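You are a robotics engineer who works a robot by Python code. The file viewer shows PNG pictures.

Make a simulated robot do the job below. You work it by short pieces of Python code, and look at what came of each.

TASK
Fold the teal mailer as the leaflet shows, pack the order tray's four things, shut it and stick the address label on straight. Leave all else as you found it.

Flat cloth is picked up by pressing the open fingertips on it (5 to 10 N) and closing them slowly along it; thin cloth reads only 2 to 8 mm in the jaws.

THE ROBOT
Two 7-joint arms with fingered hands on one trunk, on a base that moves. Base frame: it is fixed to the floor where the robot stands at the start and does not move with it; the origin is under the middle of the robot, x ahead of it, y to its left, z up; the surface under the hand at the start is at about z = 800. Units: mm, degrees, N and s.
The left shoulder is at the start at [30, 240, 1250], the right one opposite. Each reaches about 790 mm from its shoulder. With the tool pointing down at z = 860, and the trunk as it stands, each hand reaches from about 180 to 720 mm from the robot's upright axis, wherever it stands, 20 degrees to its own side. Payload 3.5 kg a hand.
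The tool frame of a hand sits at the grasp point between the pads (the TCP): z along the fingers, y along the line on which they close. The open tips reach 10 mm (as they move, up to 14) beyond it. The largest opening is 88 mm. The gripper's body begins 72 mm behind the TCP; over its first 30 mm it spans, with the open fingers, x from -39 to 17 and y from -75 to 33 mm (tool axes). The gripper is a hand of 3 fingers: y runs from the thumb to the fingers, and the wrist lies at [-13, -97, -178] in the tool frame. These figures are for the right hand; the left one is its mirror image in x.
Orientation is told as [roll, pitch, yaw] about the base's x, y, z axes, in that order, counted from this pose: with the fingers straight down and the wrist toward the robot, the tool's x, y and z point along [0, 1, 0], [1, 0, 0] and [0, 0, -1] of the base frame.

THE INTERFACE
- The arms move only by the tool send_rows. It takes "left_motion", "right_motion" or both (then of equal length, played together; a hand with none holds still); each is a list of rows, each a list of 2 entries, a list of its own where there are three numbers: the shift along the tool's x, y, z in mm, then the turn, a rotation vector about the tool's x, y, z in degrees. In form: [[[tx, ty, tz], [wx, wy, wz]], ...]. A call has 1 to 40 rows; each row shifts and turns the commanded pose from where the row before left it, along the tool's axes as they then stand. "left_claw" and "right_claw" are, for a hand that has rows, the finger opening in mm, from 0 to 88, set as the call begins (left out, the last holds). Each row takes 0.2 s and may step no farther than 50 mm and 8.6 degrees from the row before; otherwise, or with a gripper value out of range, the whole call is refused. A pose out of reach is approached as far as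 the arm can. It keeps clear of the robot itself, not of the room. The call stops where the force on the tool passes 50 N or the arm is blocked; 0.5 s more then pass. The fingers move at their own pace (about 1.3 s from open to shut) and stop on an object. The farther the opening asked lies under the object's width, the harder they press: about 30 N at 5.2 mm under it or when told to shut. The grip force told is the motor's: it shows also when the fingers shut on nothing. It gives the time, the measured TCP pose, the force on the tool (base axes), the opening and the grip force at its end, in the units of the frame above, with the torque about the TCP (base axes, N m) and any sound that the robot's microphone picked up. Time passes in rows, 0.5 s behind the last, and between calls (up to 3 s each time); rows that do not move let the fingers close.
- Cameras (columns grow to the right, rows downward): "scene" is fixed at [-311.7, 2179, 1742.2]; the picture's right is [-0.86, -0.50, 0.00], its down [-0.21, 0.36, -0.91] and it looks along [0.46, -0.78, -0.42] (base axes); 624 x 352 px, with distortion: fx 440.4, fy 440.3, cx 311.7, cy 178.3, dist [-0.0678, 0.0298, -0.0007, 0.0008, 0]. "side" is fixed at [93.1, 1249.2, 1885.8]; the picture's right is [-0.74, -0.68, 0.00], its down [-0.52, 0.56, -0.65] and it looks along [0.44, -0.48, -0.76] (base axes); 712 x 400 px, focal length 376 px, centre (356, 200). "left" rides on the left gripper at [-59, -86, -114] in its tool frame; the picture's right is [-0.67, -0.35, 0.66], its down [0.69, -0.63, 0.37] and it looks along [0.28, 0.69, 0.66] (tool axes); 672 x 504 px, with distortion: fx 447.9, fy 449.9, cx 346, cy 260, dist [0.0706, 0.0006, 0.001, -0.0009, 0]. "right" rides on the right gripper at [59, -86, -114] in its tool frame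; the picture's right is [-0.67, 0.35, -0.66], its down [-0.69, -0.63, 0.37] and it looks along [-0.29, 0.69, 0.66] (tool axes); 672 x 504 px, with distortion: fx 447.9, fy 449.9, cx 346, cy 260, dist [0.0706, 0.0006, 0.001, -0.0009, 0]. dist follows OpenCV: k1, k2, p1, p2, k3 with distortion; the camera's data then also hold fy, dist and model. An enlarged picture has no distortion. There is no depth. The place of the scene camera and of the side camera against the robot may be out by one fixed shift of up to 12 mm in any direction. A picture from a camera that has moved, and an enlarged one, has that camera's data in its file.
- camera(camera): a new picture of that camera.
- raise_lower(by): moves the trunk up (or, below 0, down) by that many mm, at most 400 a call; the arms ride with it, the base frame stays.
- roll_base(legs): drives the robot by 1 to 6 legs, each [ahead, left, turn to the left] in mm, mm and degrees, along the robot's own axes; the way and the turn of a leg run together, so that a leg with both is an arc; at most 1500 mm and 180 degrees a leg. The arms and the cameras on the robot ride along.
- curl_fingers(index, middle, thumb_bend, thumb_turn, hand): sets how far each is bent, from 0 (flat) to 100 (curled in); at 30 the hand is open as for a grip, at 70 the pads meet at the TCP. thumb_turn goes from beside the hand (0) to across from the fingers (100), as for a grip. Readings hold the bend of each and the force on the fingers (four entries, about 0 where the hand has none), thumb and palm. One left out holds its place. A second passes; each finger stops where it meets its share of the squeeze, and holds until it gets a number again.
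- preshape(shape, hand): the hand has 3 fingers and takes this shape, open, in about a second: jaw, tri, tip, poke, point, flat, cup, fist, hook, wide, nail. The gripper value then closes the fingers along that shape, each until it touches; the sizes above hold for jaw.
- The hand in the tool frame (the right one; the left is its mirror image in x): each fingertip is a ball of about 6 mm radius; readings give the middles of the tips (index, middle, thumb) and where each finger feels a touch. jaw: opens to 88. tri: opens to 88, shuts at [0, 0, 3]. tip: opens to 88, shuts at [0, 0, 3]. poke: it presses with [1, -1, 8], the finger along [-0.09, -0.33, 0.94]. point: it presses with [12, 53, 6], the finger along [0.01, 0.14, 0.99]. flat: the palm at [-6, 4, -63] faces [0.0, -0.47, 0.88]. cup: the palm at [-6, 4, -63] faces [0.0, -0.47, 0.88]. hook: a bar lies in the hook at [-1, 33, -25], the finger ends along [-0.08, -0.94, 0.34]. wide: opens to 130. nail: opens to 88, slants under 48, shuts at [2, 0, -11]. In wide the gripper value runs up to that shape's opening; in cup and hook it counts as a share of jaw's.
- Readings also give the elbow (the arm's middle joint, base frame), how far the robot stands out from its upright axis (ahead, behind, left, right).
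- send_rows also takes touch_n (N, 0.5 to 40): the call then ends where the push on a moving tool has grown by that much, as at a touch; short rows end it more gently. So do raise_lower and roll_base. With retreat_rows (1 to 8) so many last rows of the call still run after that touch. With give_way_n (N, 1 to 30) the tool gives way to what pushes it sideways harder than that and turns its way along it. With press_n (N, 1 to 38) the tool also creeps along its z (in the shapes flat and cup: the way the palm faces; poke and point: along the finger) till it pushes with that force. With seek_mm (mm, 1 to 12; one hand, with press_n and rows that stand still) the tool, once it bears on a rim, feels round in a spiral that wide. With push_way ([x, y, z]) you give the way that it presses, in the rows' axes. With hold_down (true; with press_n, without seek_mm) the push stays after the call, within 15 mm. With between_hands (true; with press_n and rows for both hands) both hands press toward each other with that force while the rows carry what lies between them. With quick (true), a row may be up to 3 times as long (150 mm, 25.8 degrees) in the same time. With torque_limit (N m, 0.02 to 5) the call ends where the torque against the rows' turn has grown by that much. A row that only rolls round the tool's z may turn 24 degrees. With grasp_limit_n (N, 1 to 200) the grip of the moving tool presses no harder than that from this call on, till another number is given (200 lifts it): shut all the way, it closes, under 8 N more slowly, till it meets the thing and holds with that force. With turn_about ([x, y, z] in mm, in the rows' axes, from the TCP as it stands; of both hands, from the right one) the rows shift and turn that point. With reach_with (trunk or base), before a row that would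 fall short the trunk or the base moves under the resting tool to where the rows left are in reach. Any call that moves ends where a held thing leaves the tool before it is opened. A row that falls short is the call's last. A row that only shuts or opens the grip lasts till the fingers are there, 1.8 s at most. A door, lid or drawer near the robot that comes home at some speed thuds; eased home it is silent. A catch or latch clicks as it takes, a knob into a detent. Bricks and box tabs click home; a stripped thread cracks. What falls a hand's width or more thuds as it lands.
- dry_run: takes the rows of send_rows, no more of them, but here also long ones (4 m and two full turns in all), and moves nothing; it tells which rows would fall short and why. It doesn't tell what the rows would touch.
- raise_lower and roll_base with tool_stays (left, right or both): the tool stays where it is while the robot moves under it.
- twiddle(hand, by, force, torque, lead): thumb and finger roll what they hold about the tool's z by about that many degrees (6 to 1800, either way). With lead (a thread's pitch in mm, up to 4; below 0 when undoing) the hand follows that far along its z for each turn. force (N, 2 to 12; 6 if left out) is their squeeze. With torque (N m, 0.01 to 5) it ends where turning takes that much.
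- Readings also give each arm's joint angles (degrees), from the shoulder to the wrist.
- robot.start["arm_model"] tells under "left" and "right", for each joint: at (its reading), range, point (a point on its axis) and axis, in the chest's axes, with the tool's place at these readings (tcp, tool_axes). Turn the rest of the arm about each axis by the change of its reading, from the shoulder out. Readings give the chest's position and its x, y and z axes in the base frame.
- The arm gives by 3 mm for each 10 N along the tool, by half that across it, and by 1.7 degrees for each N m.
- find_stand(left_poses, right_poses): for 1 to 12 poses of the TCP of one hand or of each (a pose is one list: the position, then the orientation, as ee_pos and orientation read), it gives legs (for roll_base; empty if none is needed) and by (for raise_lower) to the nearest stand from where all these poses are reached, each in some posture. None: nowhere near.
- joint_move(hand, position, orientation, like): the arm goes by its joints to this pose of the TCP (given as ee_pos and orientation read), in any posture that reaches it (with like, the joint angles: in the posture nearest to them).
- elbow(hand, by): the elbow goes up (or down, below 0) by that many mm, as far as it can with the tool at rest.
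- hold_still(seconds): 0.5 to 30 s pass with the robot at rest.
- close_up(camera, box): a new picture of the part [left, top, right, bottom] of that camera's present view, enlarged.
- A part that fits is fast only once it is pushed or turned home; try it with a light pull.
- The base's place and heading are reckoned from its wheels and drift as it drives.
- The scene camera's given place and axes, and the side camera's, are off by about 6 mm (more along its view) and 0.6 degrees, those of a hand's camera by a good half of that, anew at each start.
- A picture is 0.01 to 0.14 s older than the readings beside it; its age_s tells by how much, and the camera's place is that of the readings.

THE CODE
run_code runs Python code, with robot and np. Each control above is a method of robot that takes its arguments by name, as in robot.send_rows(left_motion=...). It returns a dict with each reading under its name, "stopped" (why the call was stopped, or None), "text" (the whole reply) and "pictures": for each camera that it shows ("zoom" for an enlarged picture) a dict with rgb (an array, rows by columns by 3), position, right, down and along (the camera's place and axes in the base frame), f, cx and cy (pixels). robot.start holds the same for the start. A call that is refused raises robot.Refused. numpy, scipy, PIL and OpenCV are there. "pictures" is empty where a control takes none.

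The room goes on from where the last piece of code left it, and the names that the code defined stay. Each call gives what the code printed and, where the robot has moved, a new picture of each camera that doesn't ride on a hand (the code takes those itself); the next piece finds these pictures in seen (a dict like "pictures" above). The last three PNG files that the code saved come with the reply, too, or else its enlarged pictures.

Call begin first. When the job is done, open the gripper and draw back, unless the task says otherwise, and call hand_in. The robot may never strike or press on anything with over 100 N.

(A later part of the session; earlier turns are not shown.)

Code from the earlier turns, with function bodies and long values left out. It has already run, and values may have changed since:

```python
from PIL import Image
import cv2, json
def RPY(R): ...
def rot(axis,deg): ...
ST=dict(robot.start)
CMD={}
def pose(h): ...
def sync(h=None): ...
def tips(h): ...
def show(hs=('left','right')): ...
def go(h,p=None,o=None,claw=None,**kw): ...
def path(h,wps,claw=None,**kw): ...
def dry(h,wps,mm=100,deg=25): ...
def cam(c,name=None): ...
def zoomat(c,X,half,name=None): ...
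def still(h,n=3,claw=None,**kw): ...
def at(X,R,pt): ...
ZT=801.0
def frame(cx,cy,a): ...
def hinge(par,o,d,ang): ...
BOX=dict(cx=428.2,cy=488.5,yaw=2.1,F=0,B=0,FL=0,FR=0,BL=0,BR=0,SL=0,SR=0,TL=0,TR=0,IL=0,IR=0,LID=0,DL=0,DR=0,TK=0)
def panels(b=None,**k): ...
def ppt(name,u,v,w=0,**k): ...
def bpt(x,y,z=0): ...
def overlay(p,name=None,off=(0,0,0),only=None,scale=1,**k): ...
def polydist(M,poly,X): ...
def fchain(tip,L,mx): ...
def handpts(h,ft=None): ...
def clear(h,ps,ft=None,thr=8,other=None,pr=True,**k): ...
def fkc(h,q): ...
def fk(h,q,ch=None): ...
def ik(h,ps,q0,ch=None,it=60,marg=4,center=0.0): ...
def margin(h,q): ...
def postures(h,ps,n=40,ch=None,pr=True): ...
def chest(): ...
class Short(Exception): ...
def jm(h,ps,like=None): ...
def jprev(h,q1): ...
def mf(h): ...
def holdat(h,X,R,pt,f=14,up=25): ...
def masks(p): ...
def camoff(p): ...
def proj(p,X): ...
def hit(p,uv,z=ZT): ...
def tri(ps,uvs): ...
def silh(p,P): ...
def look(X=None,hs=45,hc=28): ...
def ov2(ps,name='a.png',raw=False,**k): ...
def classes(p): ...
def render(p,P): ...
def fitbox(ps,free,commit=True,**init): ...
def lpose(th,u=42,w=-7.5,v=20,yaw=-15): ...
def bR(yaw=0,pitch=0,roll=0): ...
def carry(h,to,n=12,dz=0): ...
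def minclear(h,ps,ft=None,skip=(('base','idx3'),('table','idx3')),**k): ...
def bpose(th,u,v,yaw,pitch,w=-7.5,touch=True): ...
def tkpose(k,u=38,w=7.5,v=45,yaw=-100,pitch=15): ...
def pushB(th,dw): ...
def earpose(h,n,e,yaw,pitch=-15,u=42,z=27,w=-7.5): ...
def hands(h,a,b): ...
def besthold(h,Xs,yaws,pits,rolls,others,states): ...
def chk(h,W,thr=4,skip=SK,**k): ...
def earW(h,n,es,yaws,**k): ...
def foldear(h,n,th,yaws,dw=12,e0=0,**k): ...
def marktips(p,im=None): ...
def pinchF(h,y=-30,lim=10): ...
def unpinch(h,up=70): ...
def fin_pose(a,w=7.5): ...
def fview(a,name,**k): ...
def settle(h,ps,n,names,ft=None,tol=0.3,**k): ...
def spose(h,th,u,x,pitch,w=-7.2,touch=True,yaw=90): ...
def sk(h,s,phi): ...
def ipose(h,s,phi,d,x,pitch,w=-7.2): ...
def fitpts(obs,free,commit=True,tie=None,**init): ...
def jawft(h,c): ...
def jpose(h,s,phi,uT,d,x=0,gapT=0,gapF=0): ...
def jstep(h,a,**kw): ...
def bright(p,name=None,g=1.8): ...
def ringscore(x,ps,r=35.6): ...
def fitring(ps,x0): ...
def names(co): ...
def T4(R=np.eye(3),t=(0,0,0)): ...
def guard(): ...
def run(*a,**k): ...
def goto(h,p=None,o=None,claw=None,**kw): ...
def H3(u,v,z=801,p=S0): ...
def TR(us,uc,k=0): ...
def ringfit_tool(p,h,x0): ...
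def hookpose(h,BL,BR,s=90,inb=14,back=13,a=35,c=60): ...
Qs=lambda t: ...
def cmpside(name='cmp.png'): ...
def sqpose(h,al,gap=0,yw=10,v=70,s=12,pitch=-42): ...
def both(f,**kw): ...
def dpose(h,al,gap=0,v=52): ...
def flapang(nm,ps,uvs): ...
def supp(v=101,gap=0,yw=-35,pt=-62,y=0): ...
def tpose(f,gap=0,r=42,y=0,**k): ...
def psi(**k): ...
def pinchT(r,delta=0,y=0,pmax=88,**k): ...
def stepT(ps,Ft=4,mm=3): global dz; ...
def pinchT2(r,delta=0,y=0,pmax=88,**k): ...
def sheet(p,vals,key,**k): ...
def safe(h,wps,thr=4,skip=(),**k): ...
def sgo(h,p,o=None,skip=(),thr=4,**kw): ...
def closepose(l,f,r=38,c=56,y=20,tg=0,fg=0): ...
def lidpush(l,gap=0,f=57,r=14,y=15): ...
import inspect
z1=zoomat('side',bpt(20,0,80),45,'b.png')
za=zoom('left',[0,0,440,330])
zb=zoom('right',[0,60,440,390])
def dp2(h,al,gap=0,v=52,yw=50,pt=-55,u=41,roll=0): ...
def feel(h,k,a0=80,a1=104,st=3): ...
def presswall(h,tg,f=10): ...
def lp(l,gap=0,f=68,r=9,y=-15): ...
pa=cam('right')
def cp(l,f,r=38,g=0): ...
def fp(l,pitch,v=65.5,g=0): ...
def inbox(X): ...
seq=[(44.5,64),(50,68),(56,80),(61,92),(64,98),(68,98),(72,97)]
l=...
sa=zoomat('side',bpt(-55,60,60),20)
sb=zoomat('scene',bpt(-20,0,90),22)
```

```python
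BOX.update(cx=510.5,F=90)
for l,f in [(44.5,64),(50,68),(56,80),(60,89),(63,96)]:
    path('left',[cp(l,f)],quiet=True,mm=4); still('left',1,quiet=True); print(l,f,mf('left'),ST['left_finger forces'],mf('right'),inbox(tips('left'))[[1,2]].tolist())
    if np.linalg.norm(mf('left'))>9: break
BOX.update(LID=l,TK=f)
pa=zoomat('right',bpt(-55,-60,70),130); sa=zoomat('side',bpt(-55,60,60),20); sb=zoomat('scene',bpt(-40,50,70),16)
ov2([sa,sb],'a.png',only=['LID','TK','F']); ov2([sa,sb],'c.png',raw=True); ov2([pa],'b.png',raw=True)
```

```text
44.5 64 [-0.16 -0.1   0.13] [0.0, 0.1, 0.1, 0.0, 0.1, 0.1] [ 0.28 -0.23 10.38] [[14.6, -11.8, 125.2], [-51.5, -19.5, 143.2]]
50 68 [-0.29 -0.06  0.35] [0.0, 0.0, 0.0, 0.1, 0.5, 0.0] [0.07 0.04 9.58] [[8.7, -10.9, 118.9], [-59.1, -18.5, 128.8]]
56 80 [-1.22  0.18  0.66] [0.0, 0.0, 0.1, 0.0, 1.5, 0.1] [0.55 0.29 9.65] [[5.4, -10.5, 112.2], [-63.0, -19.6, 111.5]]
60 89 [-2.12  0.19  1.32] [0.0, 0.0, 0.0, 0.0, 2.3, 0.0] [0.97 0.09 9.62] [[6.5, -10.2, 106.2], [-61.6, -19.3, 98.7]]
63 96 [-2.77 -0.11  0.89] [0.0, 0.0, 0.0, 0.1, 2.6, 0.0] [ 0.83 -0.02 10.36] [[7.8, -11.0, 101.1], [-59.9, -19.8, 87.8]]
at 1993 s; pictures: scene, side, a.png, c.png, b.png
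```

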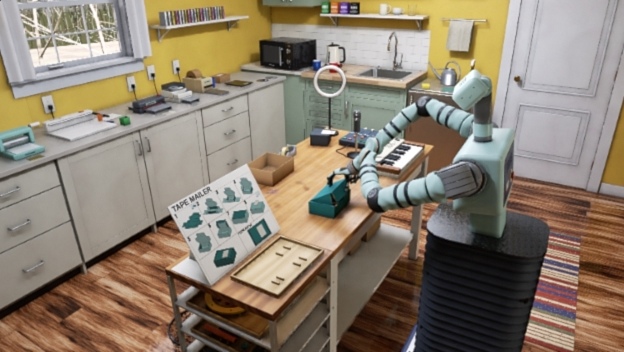

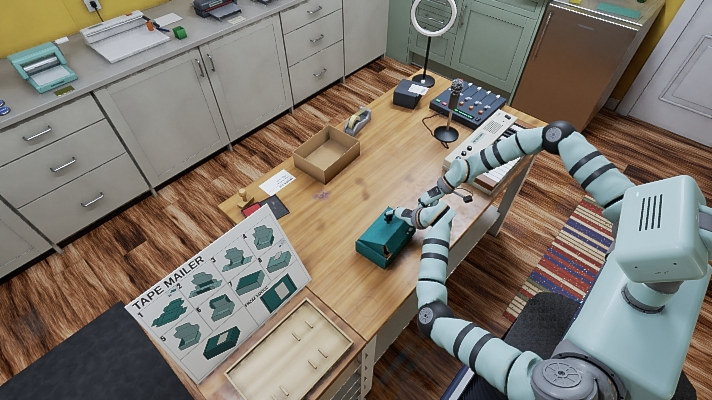

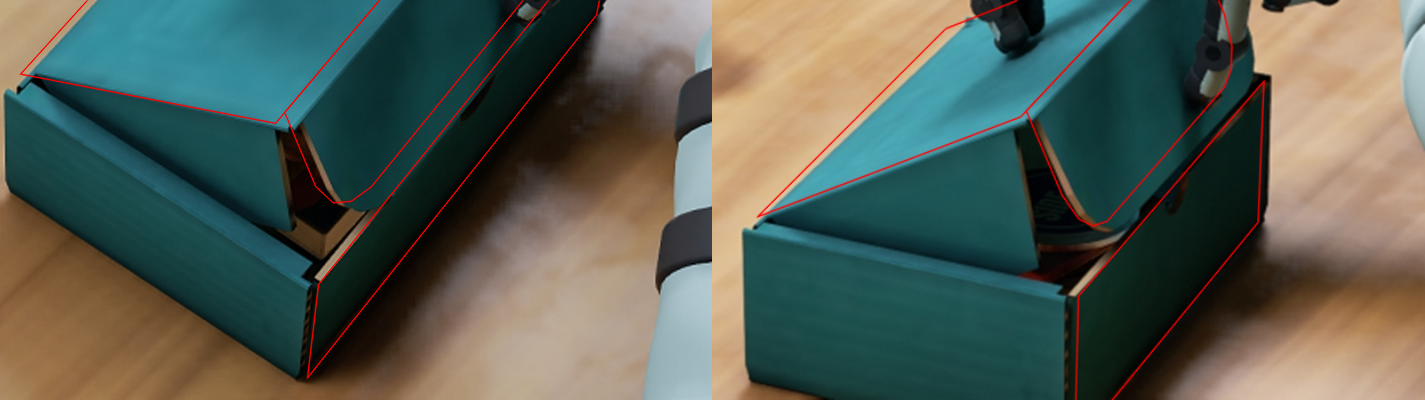

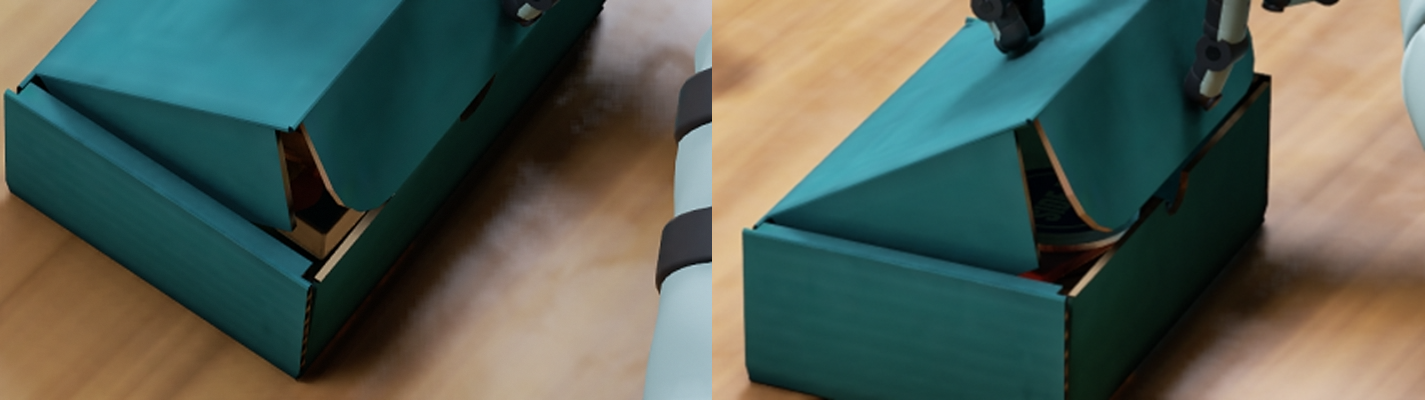

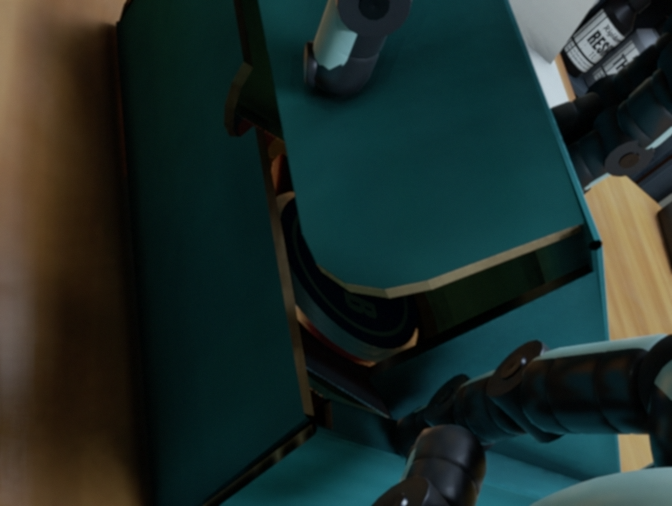

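```python
ex=rot([0,0,1],BOX['yaw'])@np.array([1.,0,0])
go('left',CMD['left'][0]+4.5*ex+[0,0,-2],quiet=True,mm=2); still('left',1,quiet=True); print(mf('left'),ST['left_finger forces'],mf('right'),inbox(tips('left'))[[1,2]].tolist())
pa=zoomat('right',bpt(-55,-60,70),130); sa=zoomat('side',bpt(-55,60,60),20); sb=zoomat('scene',bpt(-40,50,70),16)
ov2([sa,sb],'a.png',only=['LID','TK','F'],TK=98); ov2([sa,sb],'c.png',raw=True); ov2([pa],'b.png',raw=True)
```

```text
[-3.34 -0.53  1.86] [0.0, 0.0, 0.1, 0.1, 3.4, 0.0] [ 0.59  0.55 10.27] [[12.2, -11.1, 99.1], [-56.0, -19.2, 86.7]]
at 1995 s; pictures: scene, side, a.png, c.png, b.png
```

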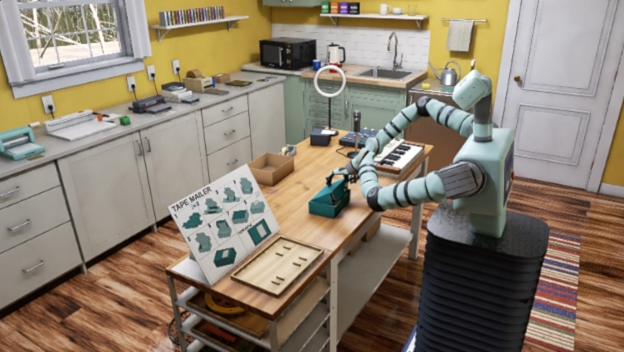

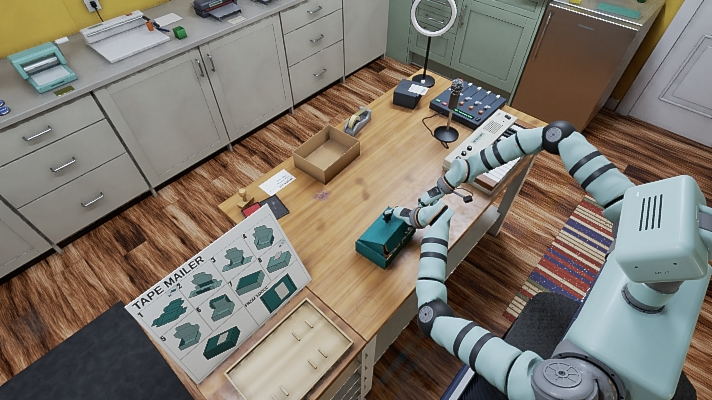

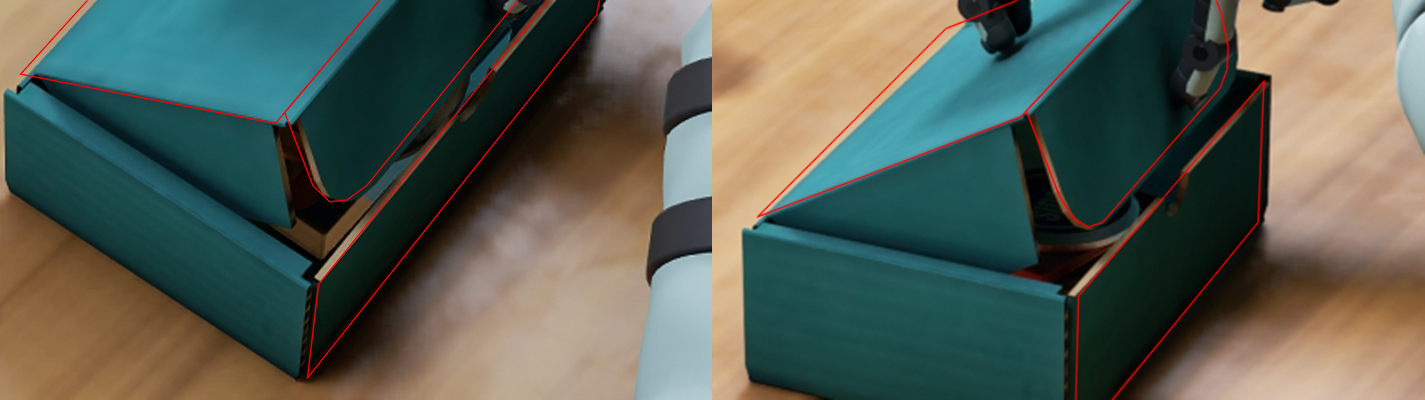

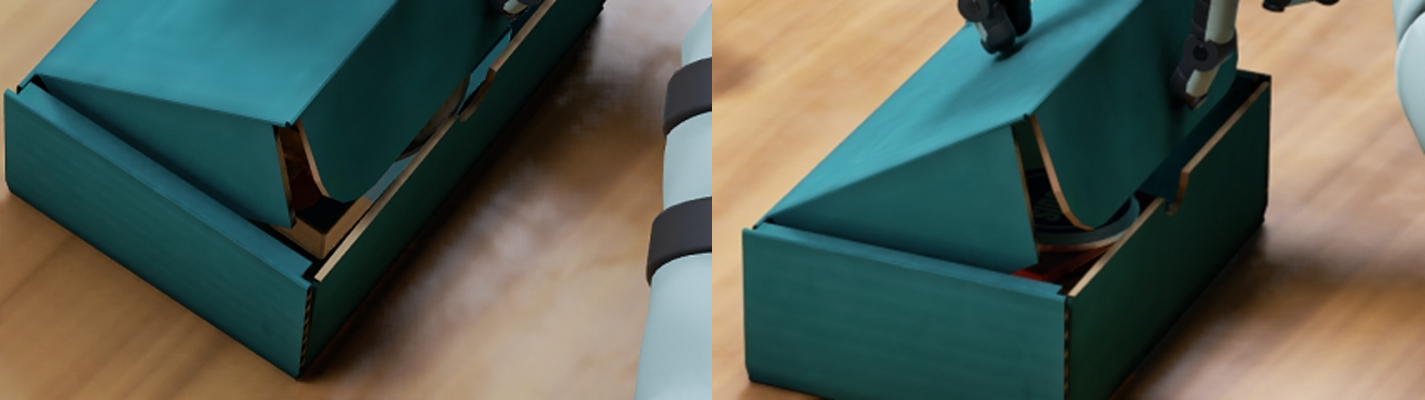

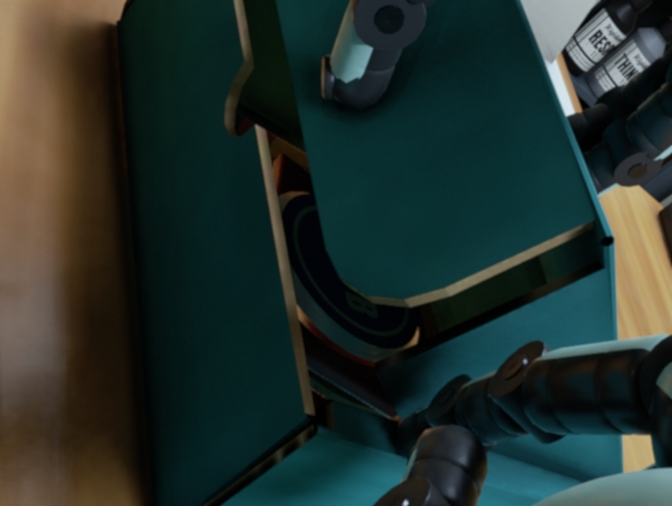

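```python
def o(ps,dx=0,dz=0): return (ps[0]+dx*ex+[0,0,dz],ps[1])
ok=True
for l,f,dx in [(66,96,4.5),(69,96,3.5),(71.5,95,3)]:
    path('left',[o(cp(l,f),dx,-2)],quiet=True,mm=3); still('left',1,quiet=True); print(l,f,mf('left'),ST['left_finger forces'],mf('right'),inbox(tips('left'))[[1,2]].tolist())
    if np.linalg.norm(mf('left'))>8: ok=False; break
pa=zoomat('right',bpt(-55,-60,70),130); sa=zoomat('side',bpt(-55,60,60),20); sb=zoomat('scene',bpt(-40,50,70),16)
ov2([sa,sb],'c.png',raw=True); ov2([pa],'b.png',raw=True)
```

```text
66 96 [-2.15 -0.24  1.34] [0.1, 0.0, 0.1, 0.0, 2.8, 0.0] [ 1.19 -0.46  9.45] [[10.2, -11.8, 96.4], [-55.6, -21.0, 80.3]]
69 96 [-1.74 -0.26  2.18] [0.4, 0.2, 0.0, 0.0, 2.1, 0.0] [0.41 0.64 9.92] [[6.7, -11.4, 93.3], [-58.4, -20.9, 72.9]]
71.5 95 [-0.26 -0.66  4.08] [1.4, 2.1, 0.0, 0.1, 1.9, 0.0] [ 0.74 -0.25  9.81] [[6.5, -9.8, 92.5], [-59.3, -18.7, 68.5]]
at 1998 s; pictures: scene, side, c.png, b.png
```

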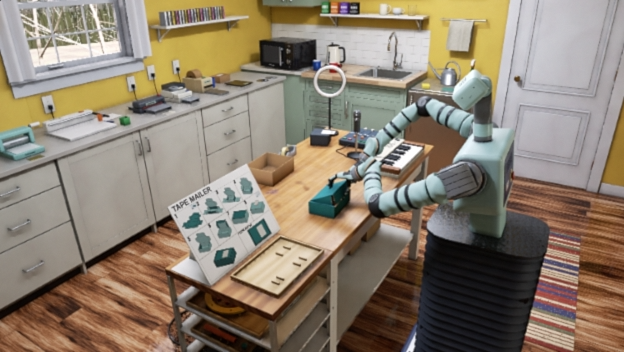

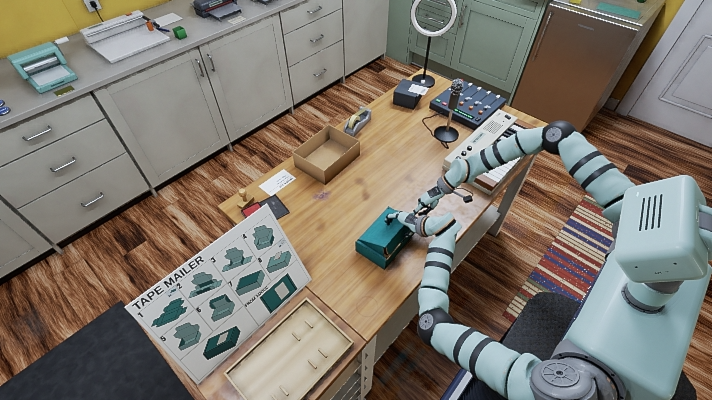

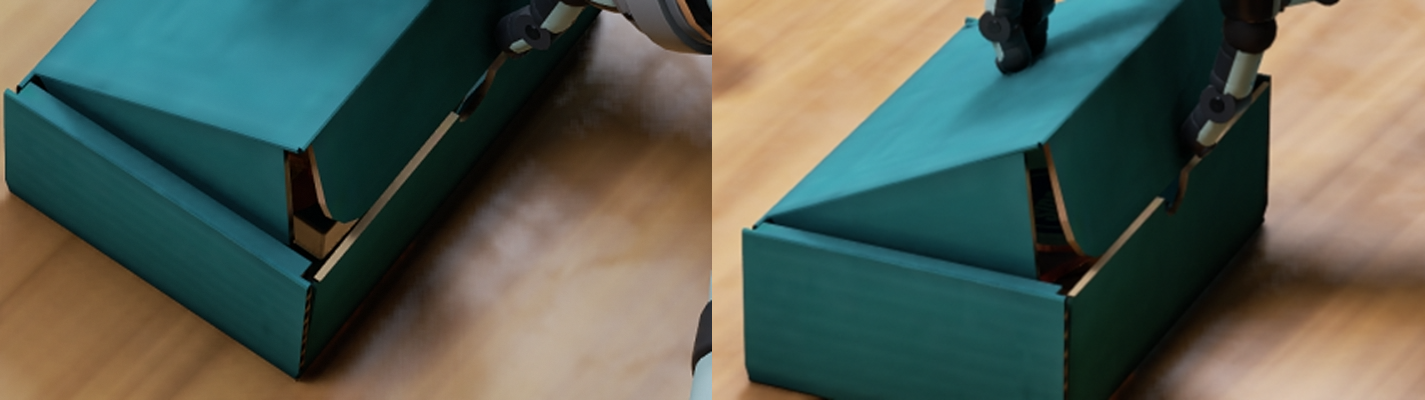

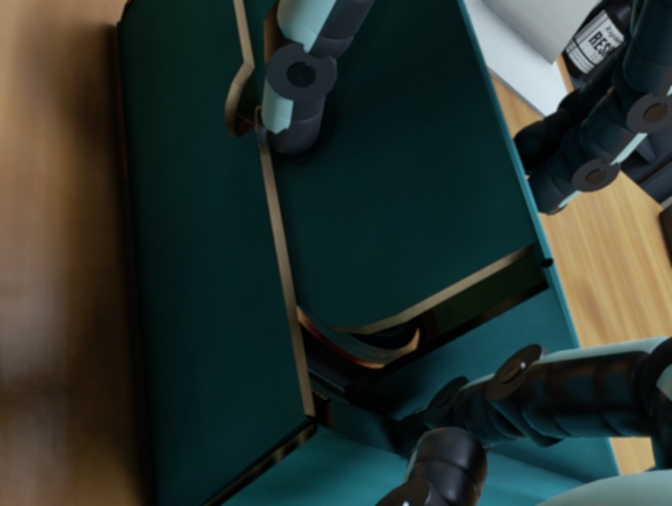

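```python
for l,pt in [(74,-13),(76,-5),(79,2),(83,3),(87,3)]:
    path('left',[o(fp(l,pt),2,-2)],quiet=True,mm=3,deg=4); still('left',1,quiet=True); print(l,mf('left'),ST['left_finger forces'],mf('right'),inbox(tips('left'))[[1,2]].tolist())
    if np.linalg.norm(mf('left'))>11: break
pa=zoomat('right',bpt(-55,-60,70),130); sa=zoomat('side',bpt(-20,30,50),30); sb=zoomat('scene',bpt(-20,30,50),20)
ov2([sa,sb],'c.png',raw=True); ov2([pa],'b.png',raw=True)
```

```text
74 [ 4.2  -2.57 10.2 ] [2.0, 8.9, 0.1, 0.1, 0.1, 0.0] [0.99 0.15 9.63] [[6.4, -9.8, 91.9], [-61.0, -19.0, 74.5]]
at 2000 s; pictures: scene, side, c.png, b.png
```

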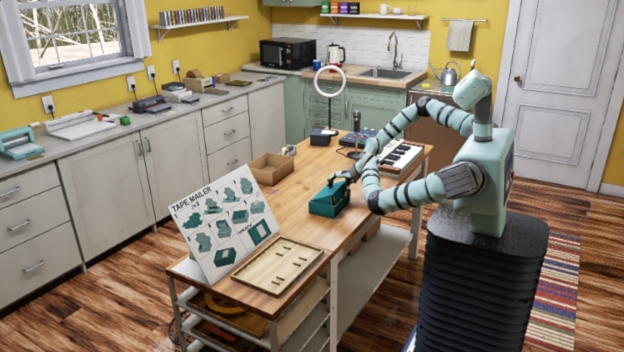

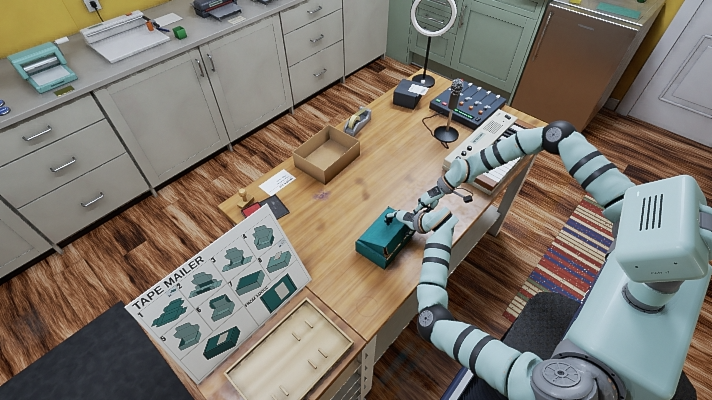

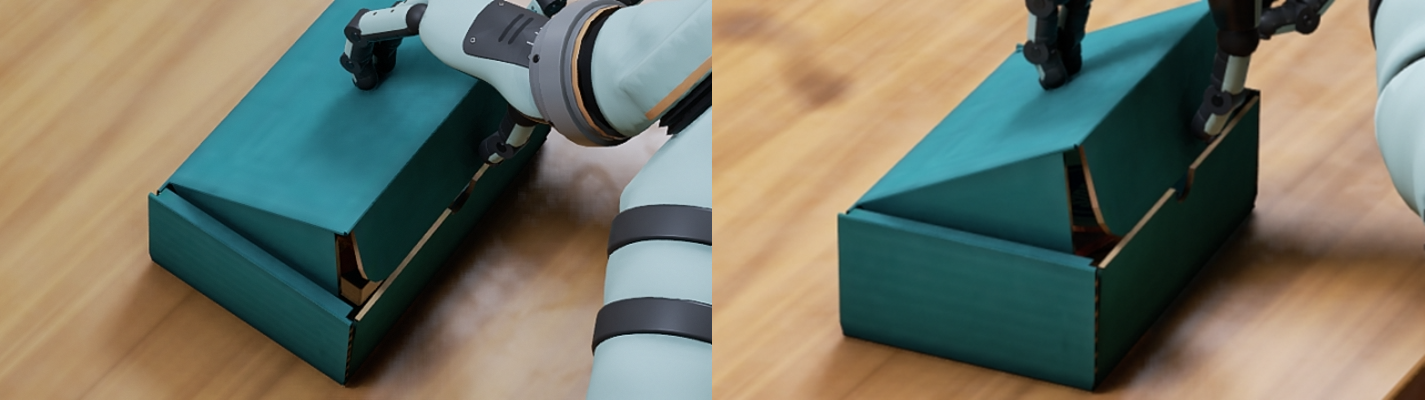

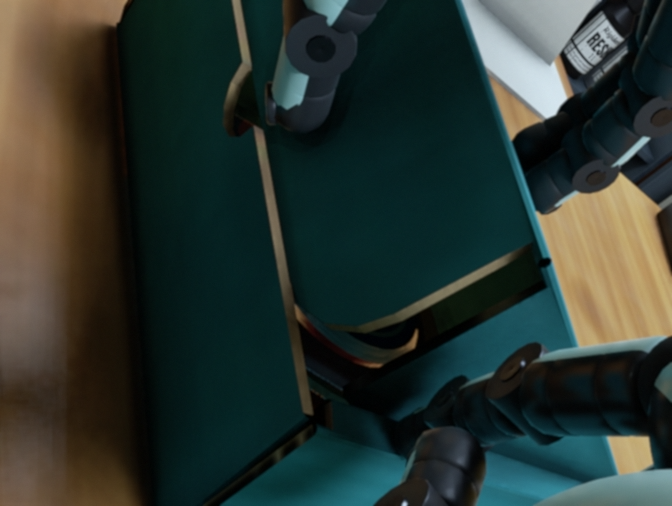

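```python
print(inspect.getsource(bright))
go('left',CMD['left'][0]+[-1,0.8,2.0],quiet=True); still('left',1,quiet=True); print(mf('left'),ST['left_finger forces'],inbox(tips('left')).tolist())
BOX.update(LID=70.3,TK=95)
def gam(p,g=0.5): return (255*(np.asarray(p['rgb'])/255.)**g).astype(np.uint8)
pl=cam('left'); pl2=zoomat('left',bpt(-58,-10,55),90); pa=zoomat('right',bpt(-45,-75,55),70); sa=zoomat('side',bpt(-45,60,55),12); sb=zoomat('scene',bpt(-45,60,60),10)
Image.fromarray(np.hstack([gam(pl),gam(pl2)])).save('a.png'); Image.fromarray(gam(pa)).save('b.png')
Image.fromarray(np.hstack([gam(sa),cv2.resize(gam(sb),(709,400))])).save('c.png')
```

```text
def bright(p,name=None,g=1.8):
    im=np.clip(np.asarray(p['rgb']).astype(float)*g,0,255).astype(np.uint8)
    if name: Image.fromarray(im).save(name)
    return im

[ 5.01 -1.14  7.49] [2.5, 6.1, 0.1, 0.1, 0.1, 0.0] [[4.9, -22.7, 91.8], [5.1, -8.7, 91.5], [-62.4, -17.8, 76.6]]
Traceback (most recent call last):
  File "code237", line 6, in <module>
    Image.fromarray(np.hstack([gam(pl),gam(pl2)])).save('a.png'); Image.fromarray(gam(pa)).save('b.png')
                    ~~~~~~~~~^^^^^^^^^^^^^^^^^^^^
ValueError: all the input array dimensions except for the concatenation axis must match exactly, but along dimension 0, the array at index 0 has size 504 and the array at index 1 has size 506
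at 2001 s; pictures: scene, side, 2447_zoom.png, 2448_zoom.png, 2449_zoom.png
```

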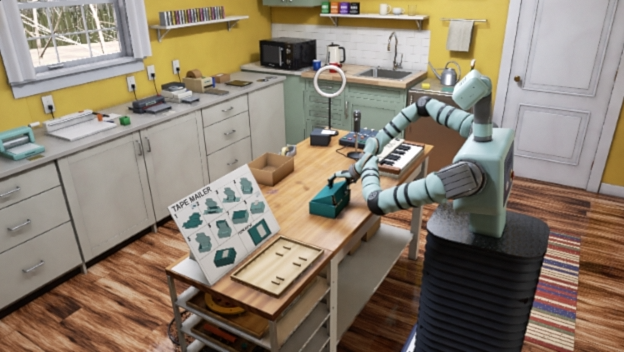

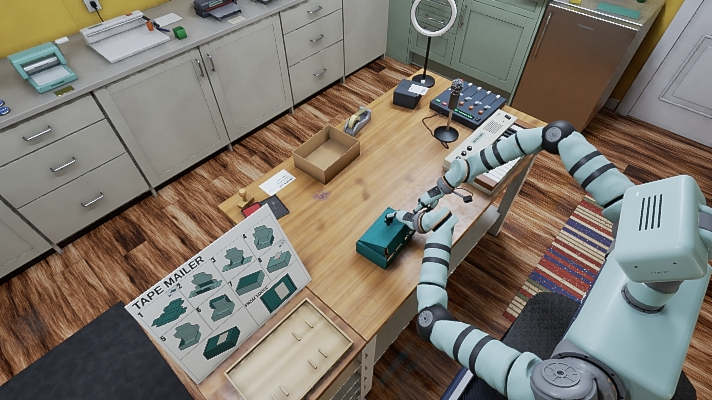

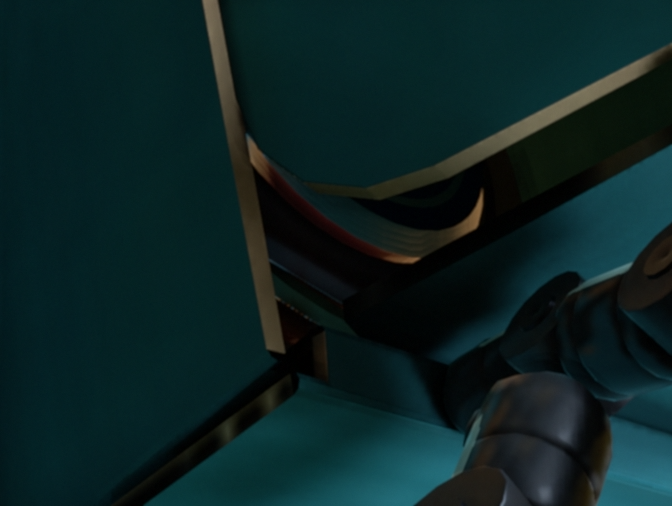

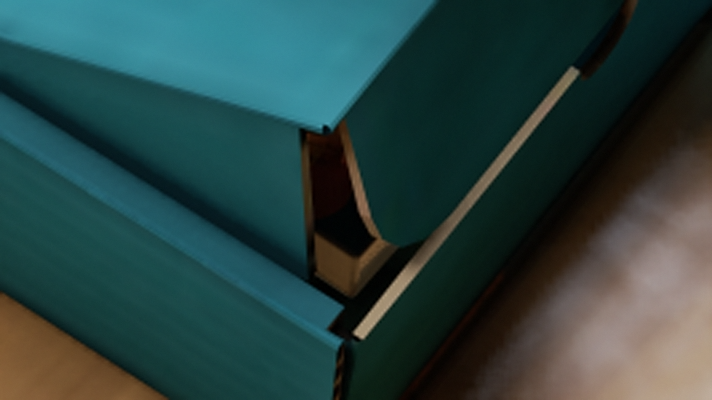

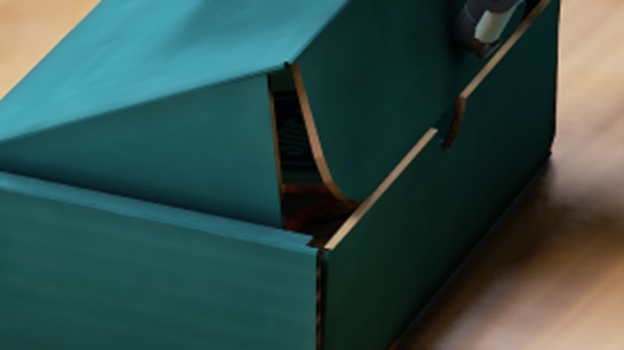

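```python
def hs(ims,H=480): return np.hstack([cv2.resize(i,(int(i.shape[1]*H/i.shape[0]),H)) for i in ims])
Image.fromarray(hs([gam(pl),gam(pl2)])).save('a.png')
q=dict(pa); q['rgb']=gam(pa,0.45)
Image.fromarray(hs([gam(pa,0.45),overlay(q,only=['DR','TK','F','TR'])])).save('b.png')
q1=dict(sa); q1['rgb']=gam(sa); q2=dict(sb); q2['rgb']=gam(sb)
Image.fromarray(hs([overlay(q1,only=['DL','TK','F','TL']),overlay(q2,only=['DL','TK','F','TL'])],400)).save('c.png')
```

```text
at 2001 s; pictures: a.png, b.png, c.png
```

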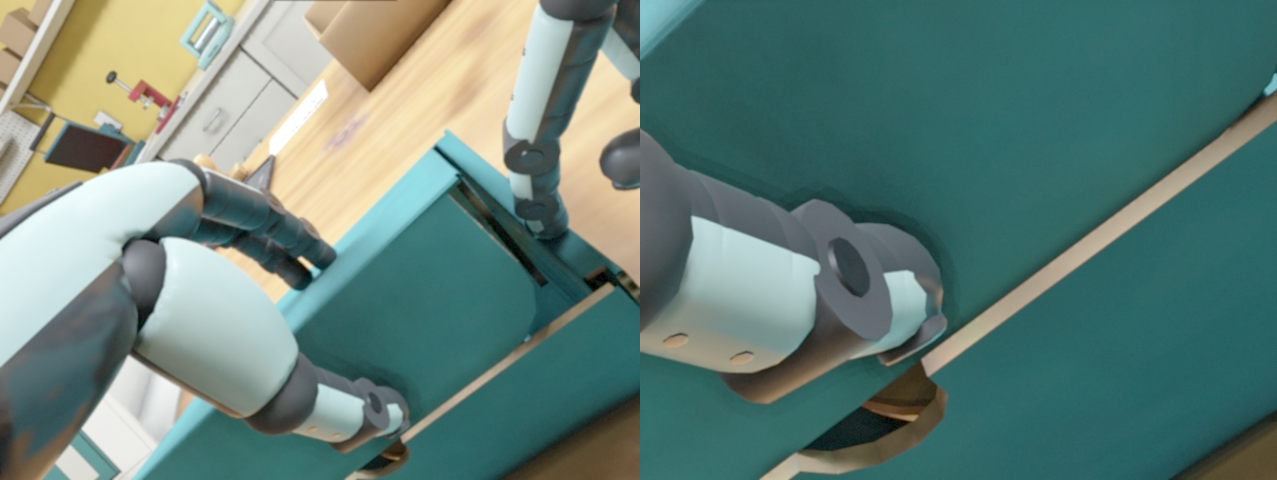

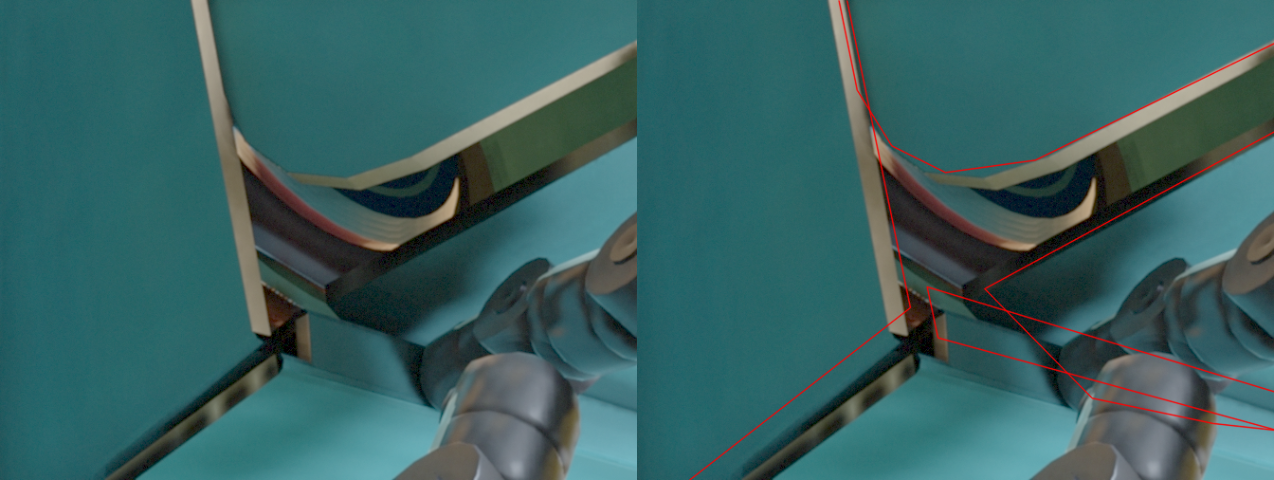

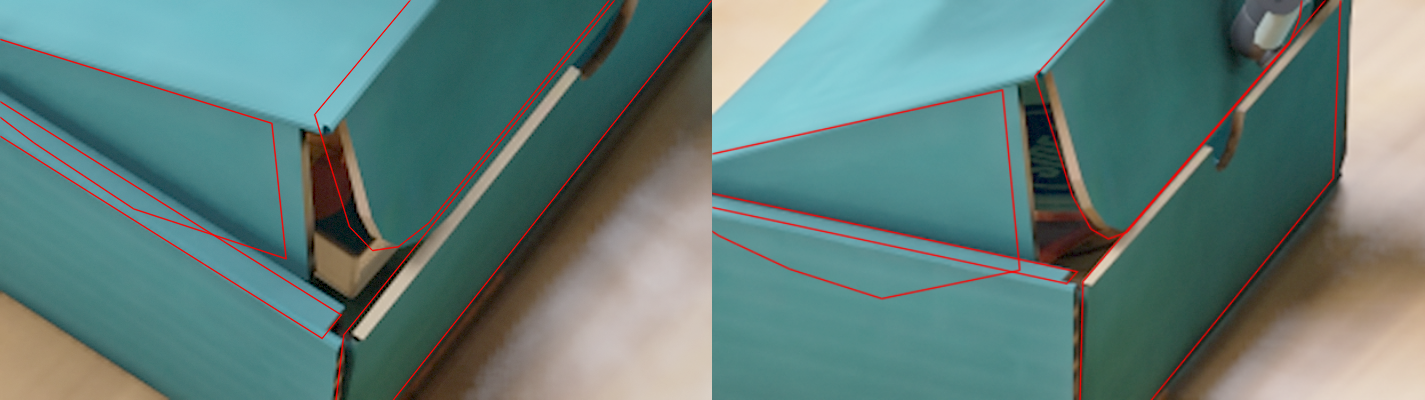

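```python
import os,glob
print(os.getcwd()); fs=sorted(glob.glob('*'),key=os.path.getmtime); print(len(fs),fs[-20:])
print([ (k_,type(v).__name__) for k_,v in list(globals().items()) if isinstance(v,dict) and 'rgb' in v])
```

```text
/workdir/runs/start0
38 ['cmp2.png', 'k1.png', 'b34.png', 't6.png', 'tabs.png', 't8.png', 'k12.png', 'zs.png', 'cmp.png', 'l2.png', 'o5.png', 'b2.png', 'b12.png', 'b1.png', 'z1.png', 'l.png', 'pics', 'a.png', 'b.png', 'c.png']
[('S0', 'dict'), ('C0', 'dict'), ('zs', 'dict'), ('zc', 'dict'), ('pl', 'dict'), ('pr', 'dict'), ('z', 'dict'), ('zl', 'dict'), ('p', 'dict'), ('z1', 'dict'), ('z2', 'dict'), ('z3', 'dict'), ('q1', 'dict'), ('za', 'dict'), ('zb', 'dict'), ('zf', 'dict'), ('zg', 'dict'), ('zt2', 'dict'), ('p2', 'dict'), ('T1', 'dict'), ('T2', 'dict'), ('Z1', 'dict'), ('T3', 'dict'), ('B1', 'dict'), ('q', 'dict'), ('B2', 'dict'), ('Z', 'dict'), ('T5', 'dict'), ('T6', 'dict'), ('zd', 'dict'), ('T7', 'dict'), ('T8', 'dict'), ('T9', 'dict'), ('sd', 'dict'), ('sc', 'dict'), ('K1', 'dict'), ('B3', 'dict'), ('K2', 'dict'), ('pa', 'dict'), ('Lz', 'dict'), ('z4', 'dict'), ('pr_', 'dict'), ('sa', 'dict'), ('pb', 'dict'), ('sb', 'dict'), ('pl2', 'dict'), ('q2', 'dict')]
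at 2001 s; pictures: none, as the robot has not moved
```

```python
def bortho(p,z,s=3.0,b=None,g=0.6):
    b=b or BOX; xr=(-75,75); yr=(-100,100)
    W=int((yr[1]-yr[0])*s); H=int((xr[1]-xr[0])*s); jj,ii=np.meshgrid(np.arange(W),np.arange(H))
    Xb=np.stack([xr[1]-ii/s,yr[1]-jj/s,np.full(ii.shape,float(z))],-1).reshape(-1,3)
    X=np.array([b['cx'],b['cy'],ZT])+Xb@rot([0,0,1],b['yaw']).T
    uv=proj(p,X).reshape(H,W,2).astype(np.float32)
    im=np.ascontiguousarray(cv2.remap(gam(p,g),uv[...,0],uv[...,1],cv2.INTER_CUBIC))
    f=lambda x,y:(int((yr[1]-y)*s),int((xr[1]-x)*s))
    cv2.rectangle(im,f(58,86),f(-58,-86),(255,255,0),1)
    for y in(-78,78): cv2.line(im,f(58,y),f(-58,y),(255,0,255),1)
    return im
b0={'cx':508.5,'cy':630.5,'yaw':5.2}
Image.fromarray(np.vstack([np.hstack([bortho(p_,z_,2.3,b0) for p_ in(z1,za,zb)]) for z_ in(20,31)])).save('a.png')
print(len(glob.glob('pics/*')),sorted(glob.glob('pics/*'))[-5:])
```

```text
1888 ['pics/990_side.png', 'pics/996_zoom.json', 'pics/996_zoom.png', 'pics/997_zoom.json', 'pics/997_zoom.png']
at 2001 s; pictures: a.png
```

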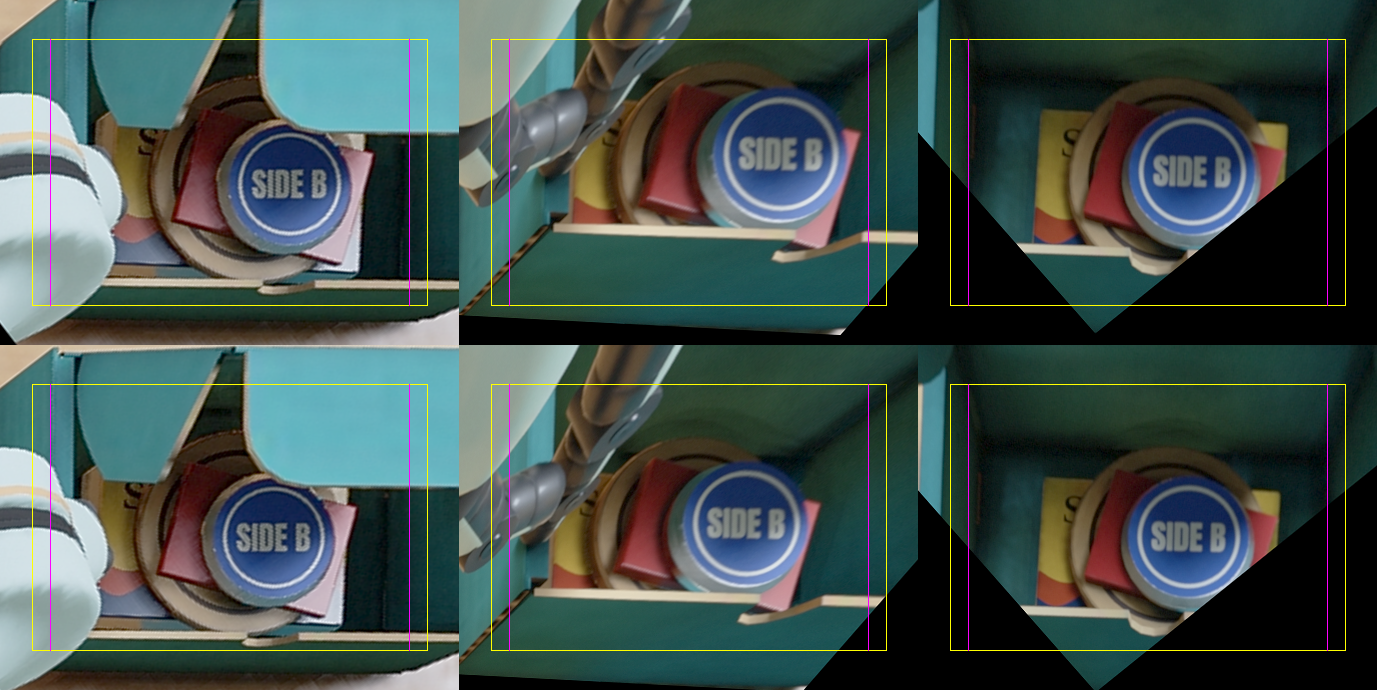

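```python
def st(): 
    still('left',1,quiet=True); print(mf('left'),ST['left_finger forces'],mf('right'),inbox(tips('left'))[[1,2]].tolist())
go('left',CMD['left'][0]+2*ex+[0,0,3.0],quiet=True,mm=2); st()
go('left',CMD['left'][0]+4*ex+[0,0,0.5],quiet=True,mm=2); st()
go('left',CMD['left'][0]+3*ex+[0,0,0],quiet=True,mm=2); st()
def views(name='a.png'):
    pl2=zoomat('left',bpt(-58,-20,58),110); pa=zoomat('right',bpt(-50,-70,58),80); sa=zoomat('side',bpt(-50,40,55),12); sb=zoomat('scene',bpt(-50,40,60),10)
    a=hs([gam(pl2,0.6),gam(pa,0.6)],480); b=hs([gam(sa,0.6),gam(sb,0.6)],360); W=min(a.shape[1],b.shape[1])
    Image.fromarray(np.vstack([a[:,:W],b[:,:W]])).save(name)
views()
```

```text
[ 2.28 -0.58  3.7 ] [0.0, 4.3, 0.1, 0.1, 0.8, 0.0] [0.15 0.55 9.65] [[5.5, -10.5, 91.5], [-60.5, -19.4, 75.8]]
[-2.74 -0.46  1.55] [0.1, 0.0, 0.0, 0.1, 2.9, 0.0] [ 0.39 -0.02  9.81] [[9.2, -9.2, 91.5], [-58.0, -18.3, 77.2]]
[-3.23 -0.31  1.31] [0.0, 0.0, 0.1, 0.0, 3.3, 0.0] [0.16 0.06 9.36] [[11.0, -9.3, 92.3], [-54.7, -18.9, 77.6]]
at 2006 s; pictures: scene, side, a.png
```

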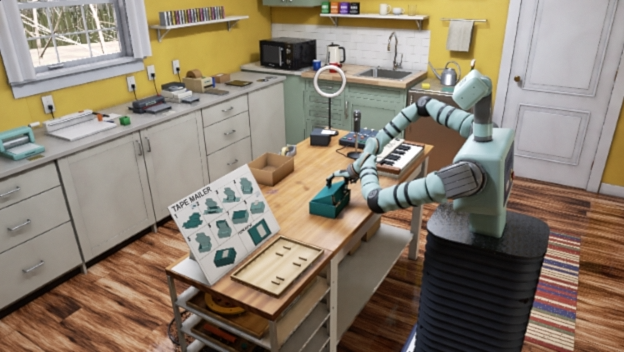

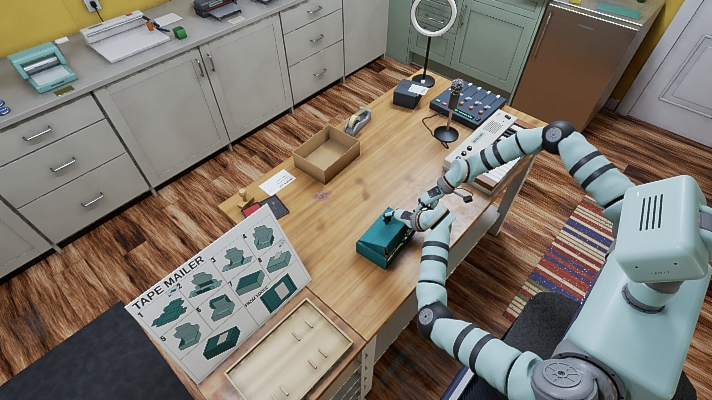

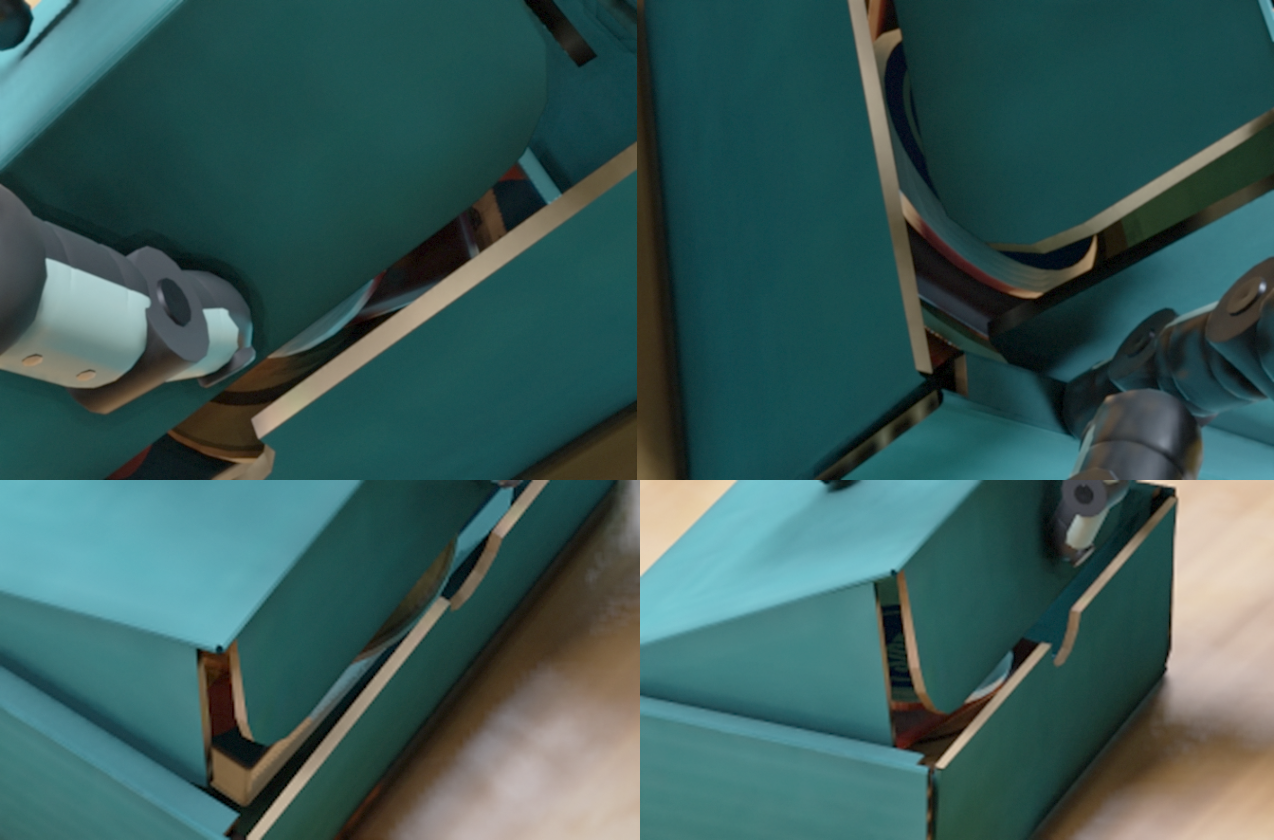

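```python
TH=np.array([0,-34,3.]); X0=CMD['left'][0]+CMD['left'][1]@TH
go('left',*at(X0-0.7*ex+[0,0,-4.5],bR(0,-15),TH),quiet=True,mm=2); st()
go('left',*at(X0-1.5*ex+[0,0,-9.5],bR(0,-16.5),TH),quiet=True,mm=2); st()
views()
```

```text
[-2.31 -0.03  1.42] [0.0, 0.0, 0.0, 0.1, 2.6, 0.0] [-0.14 -0.34  9.46] [[10.4, -7.9, 89.3], [-55.8, -17.4, 72.4]]
[-1.63 -0.61  1.38] [0.0, 0.0, 0.1, 0.1, 2.1, 0.1] [0.42 0.09 9.07] [[10.0, -8.8, 88.6], [-56.1, -17.7, 69.6]]
at 2008 s; pictures: scene, side, a.png
```

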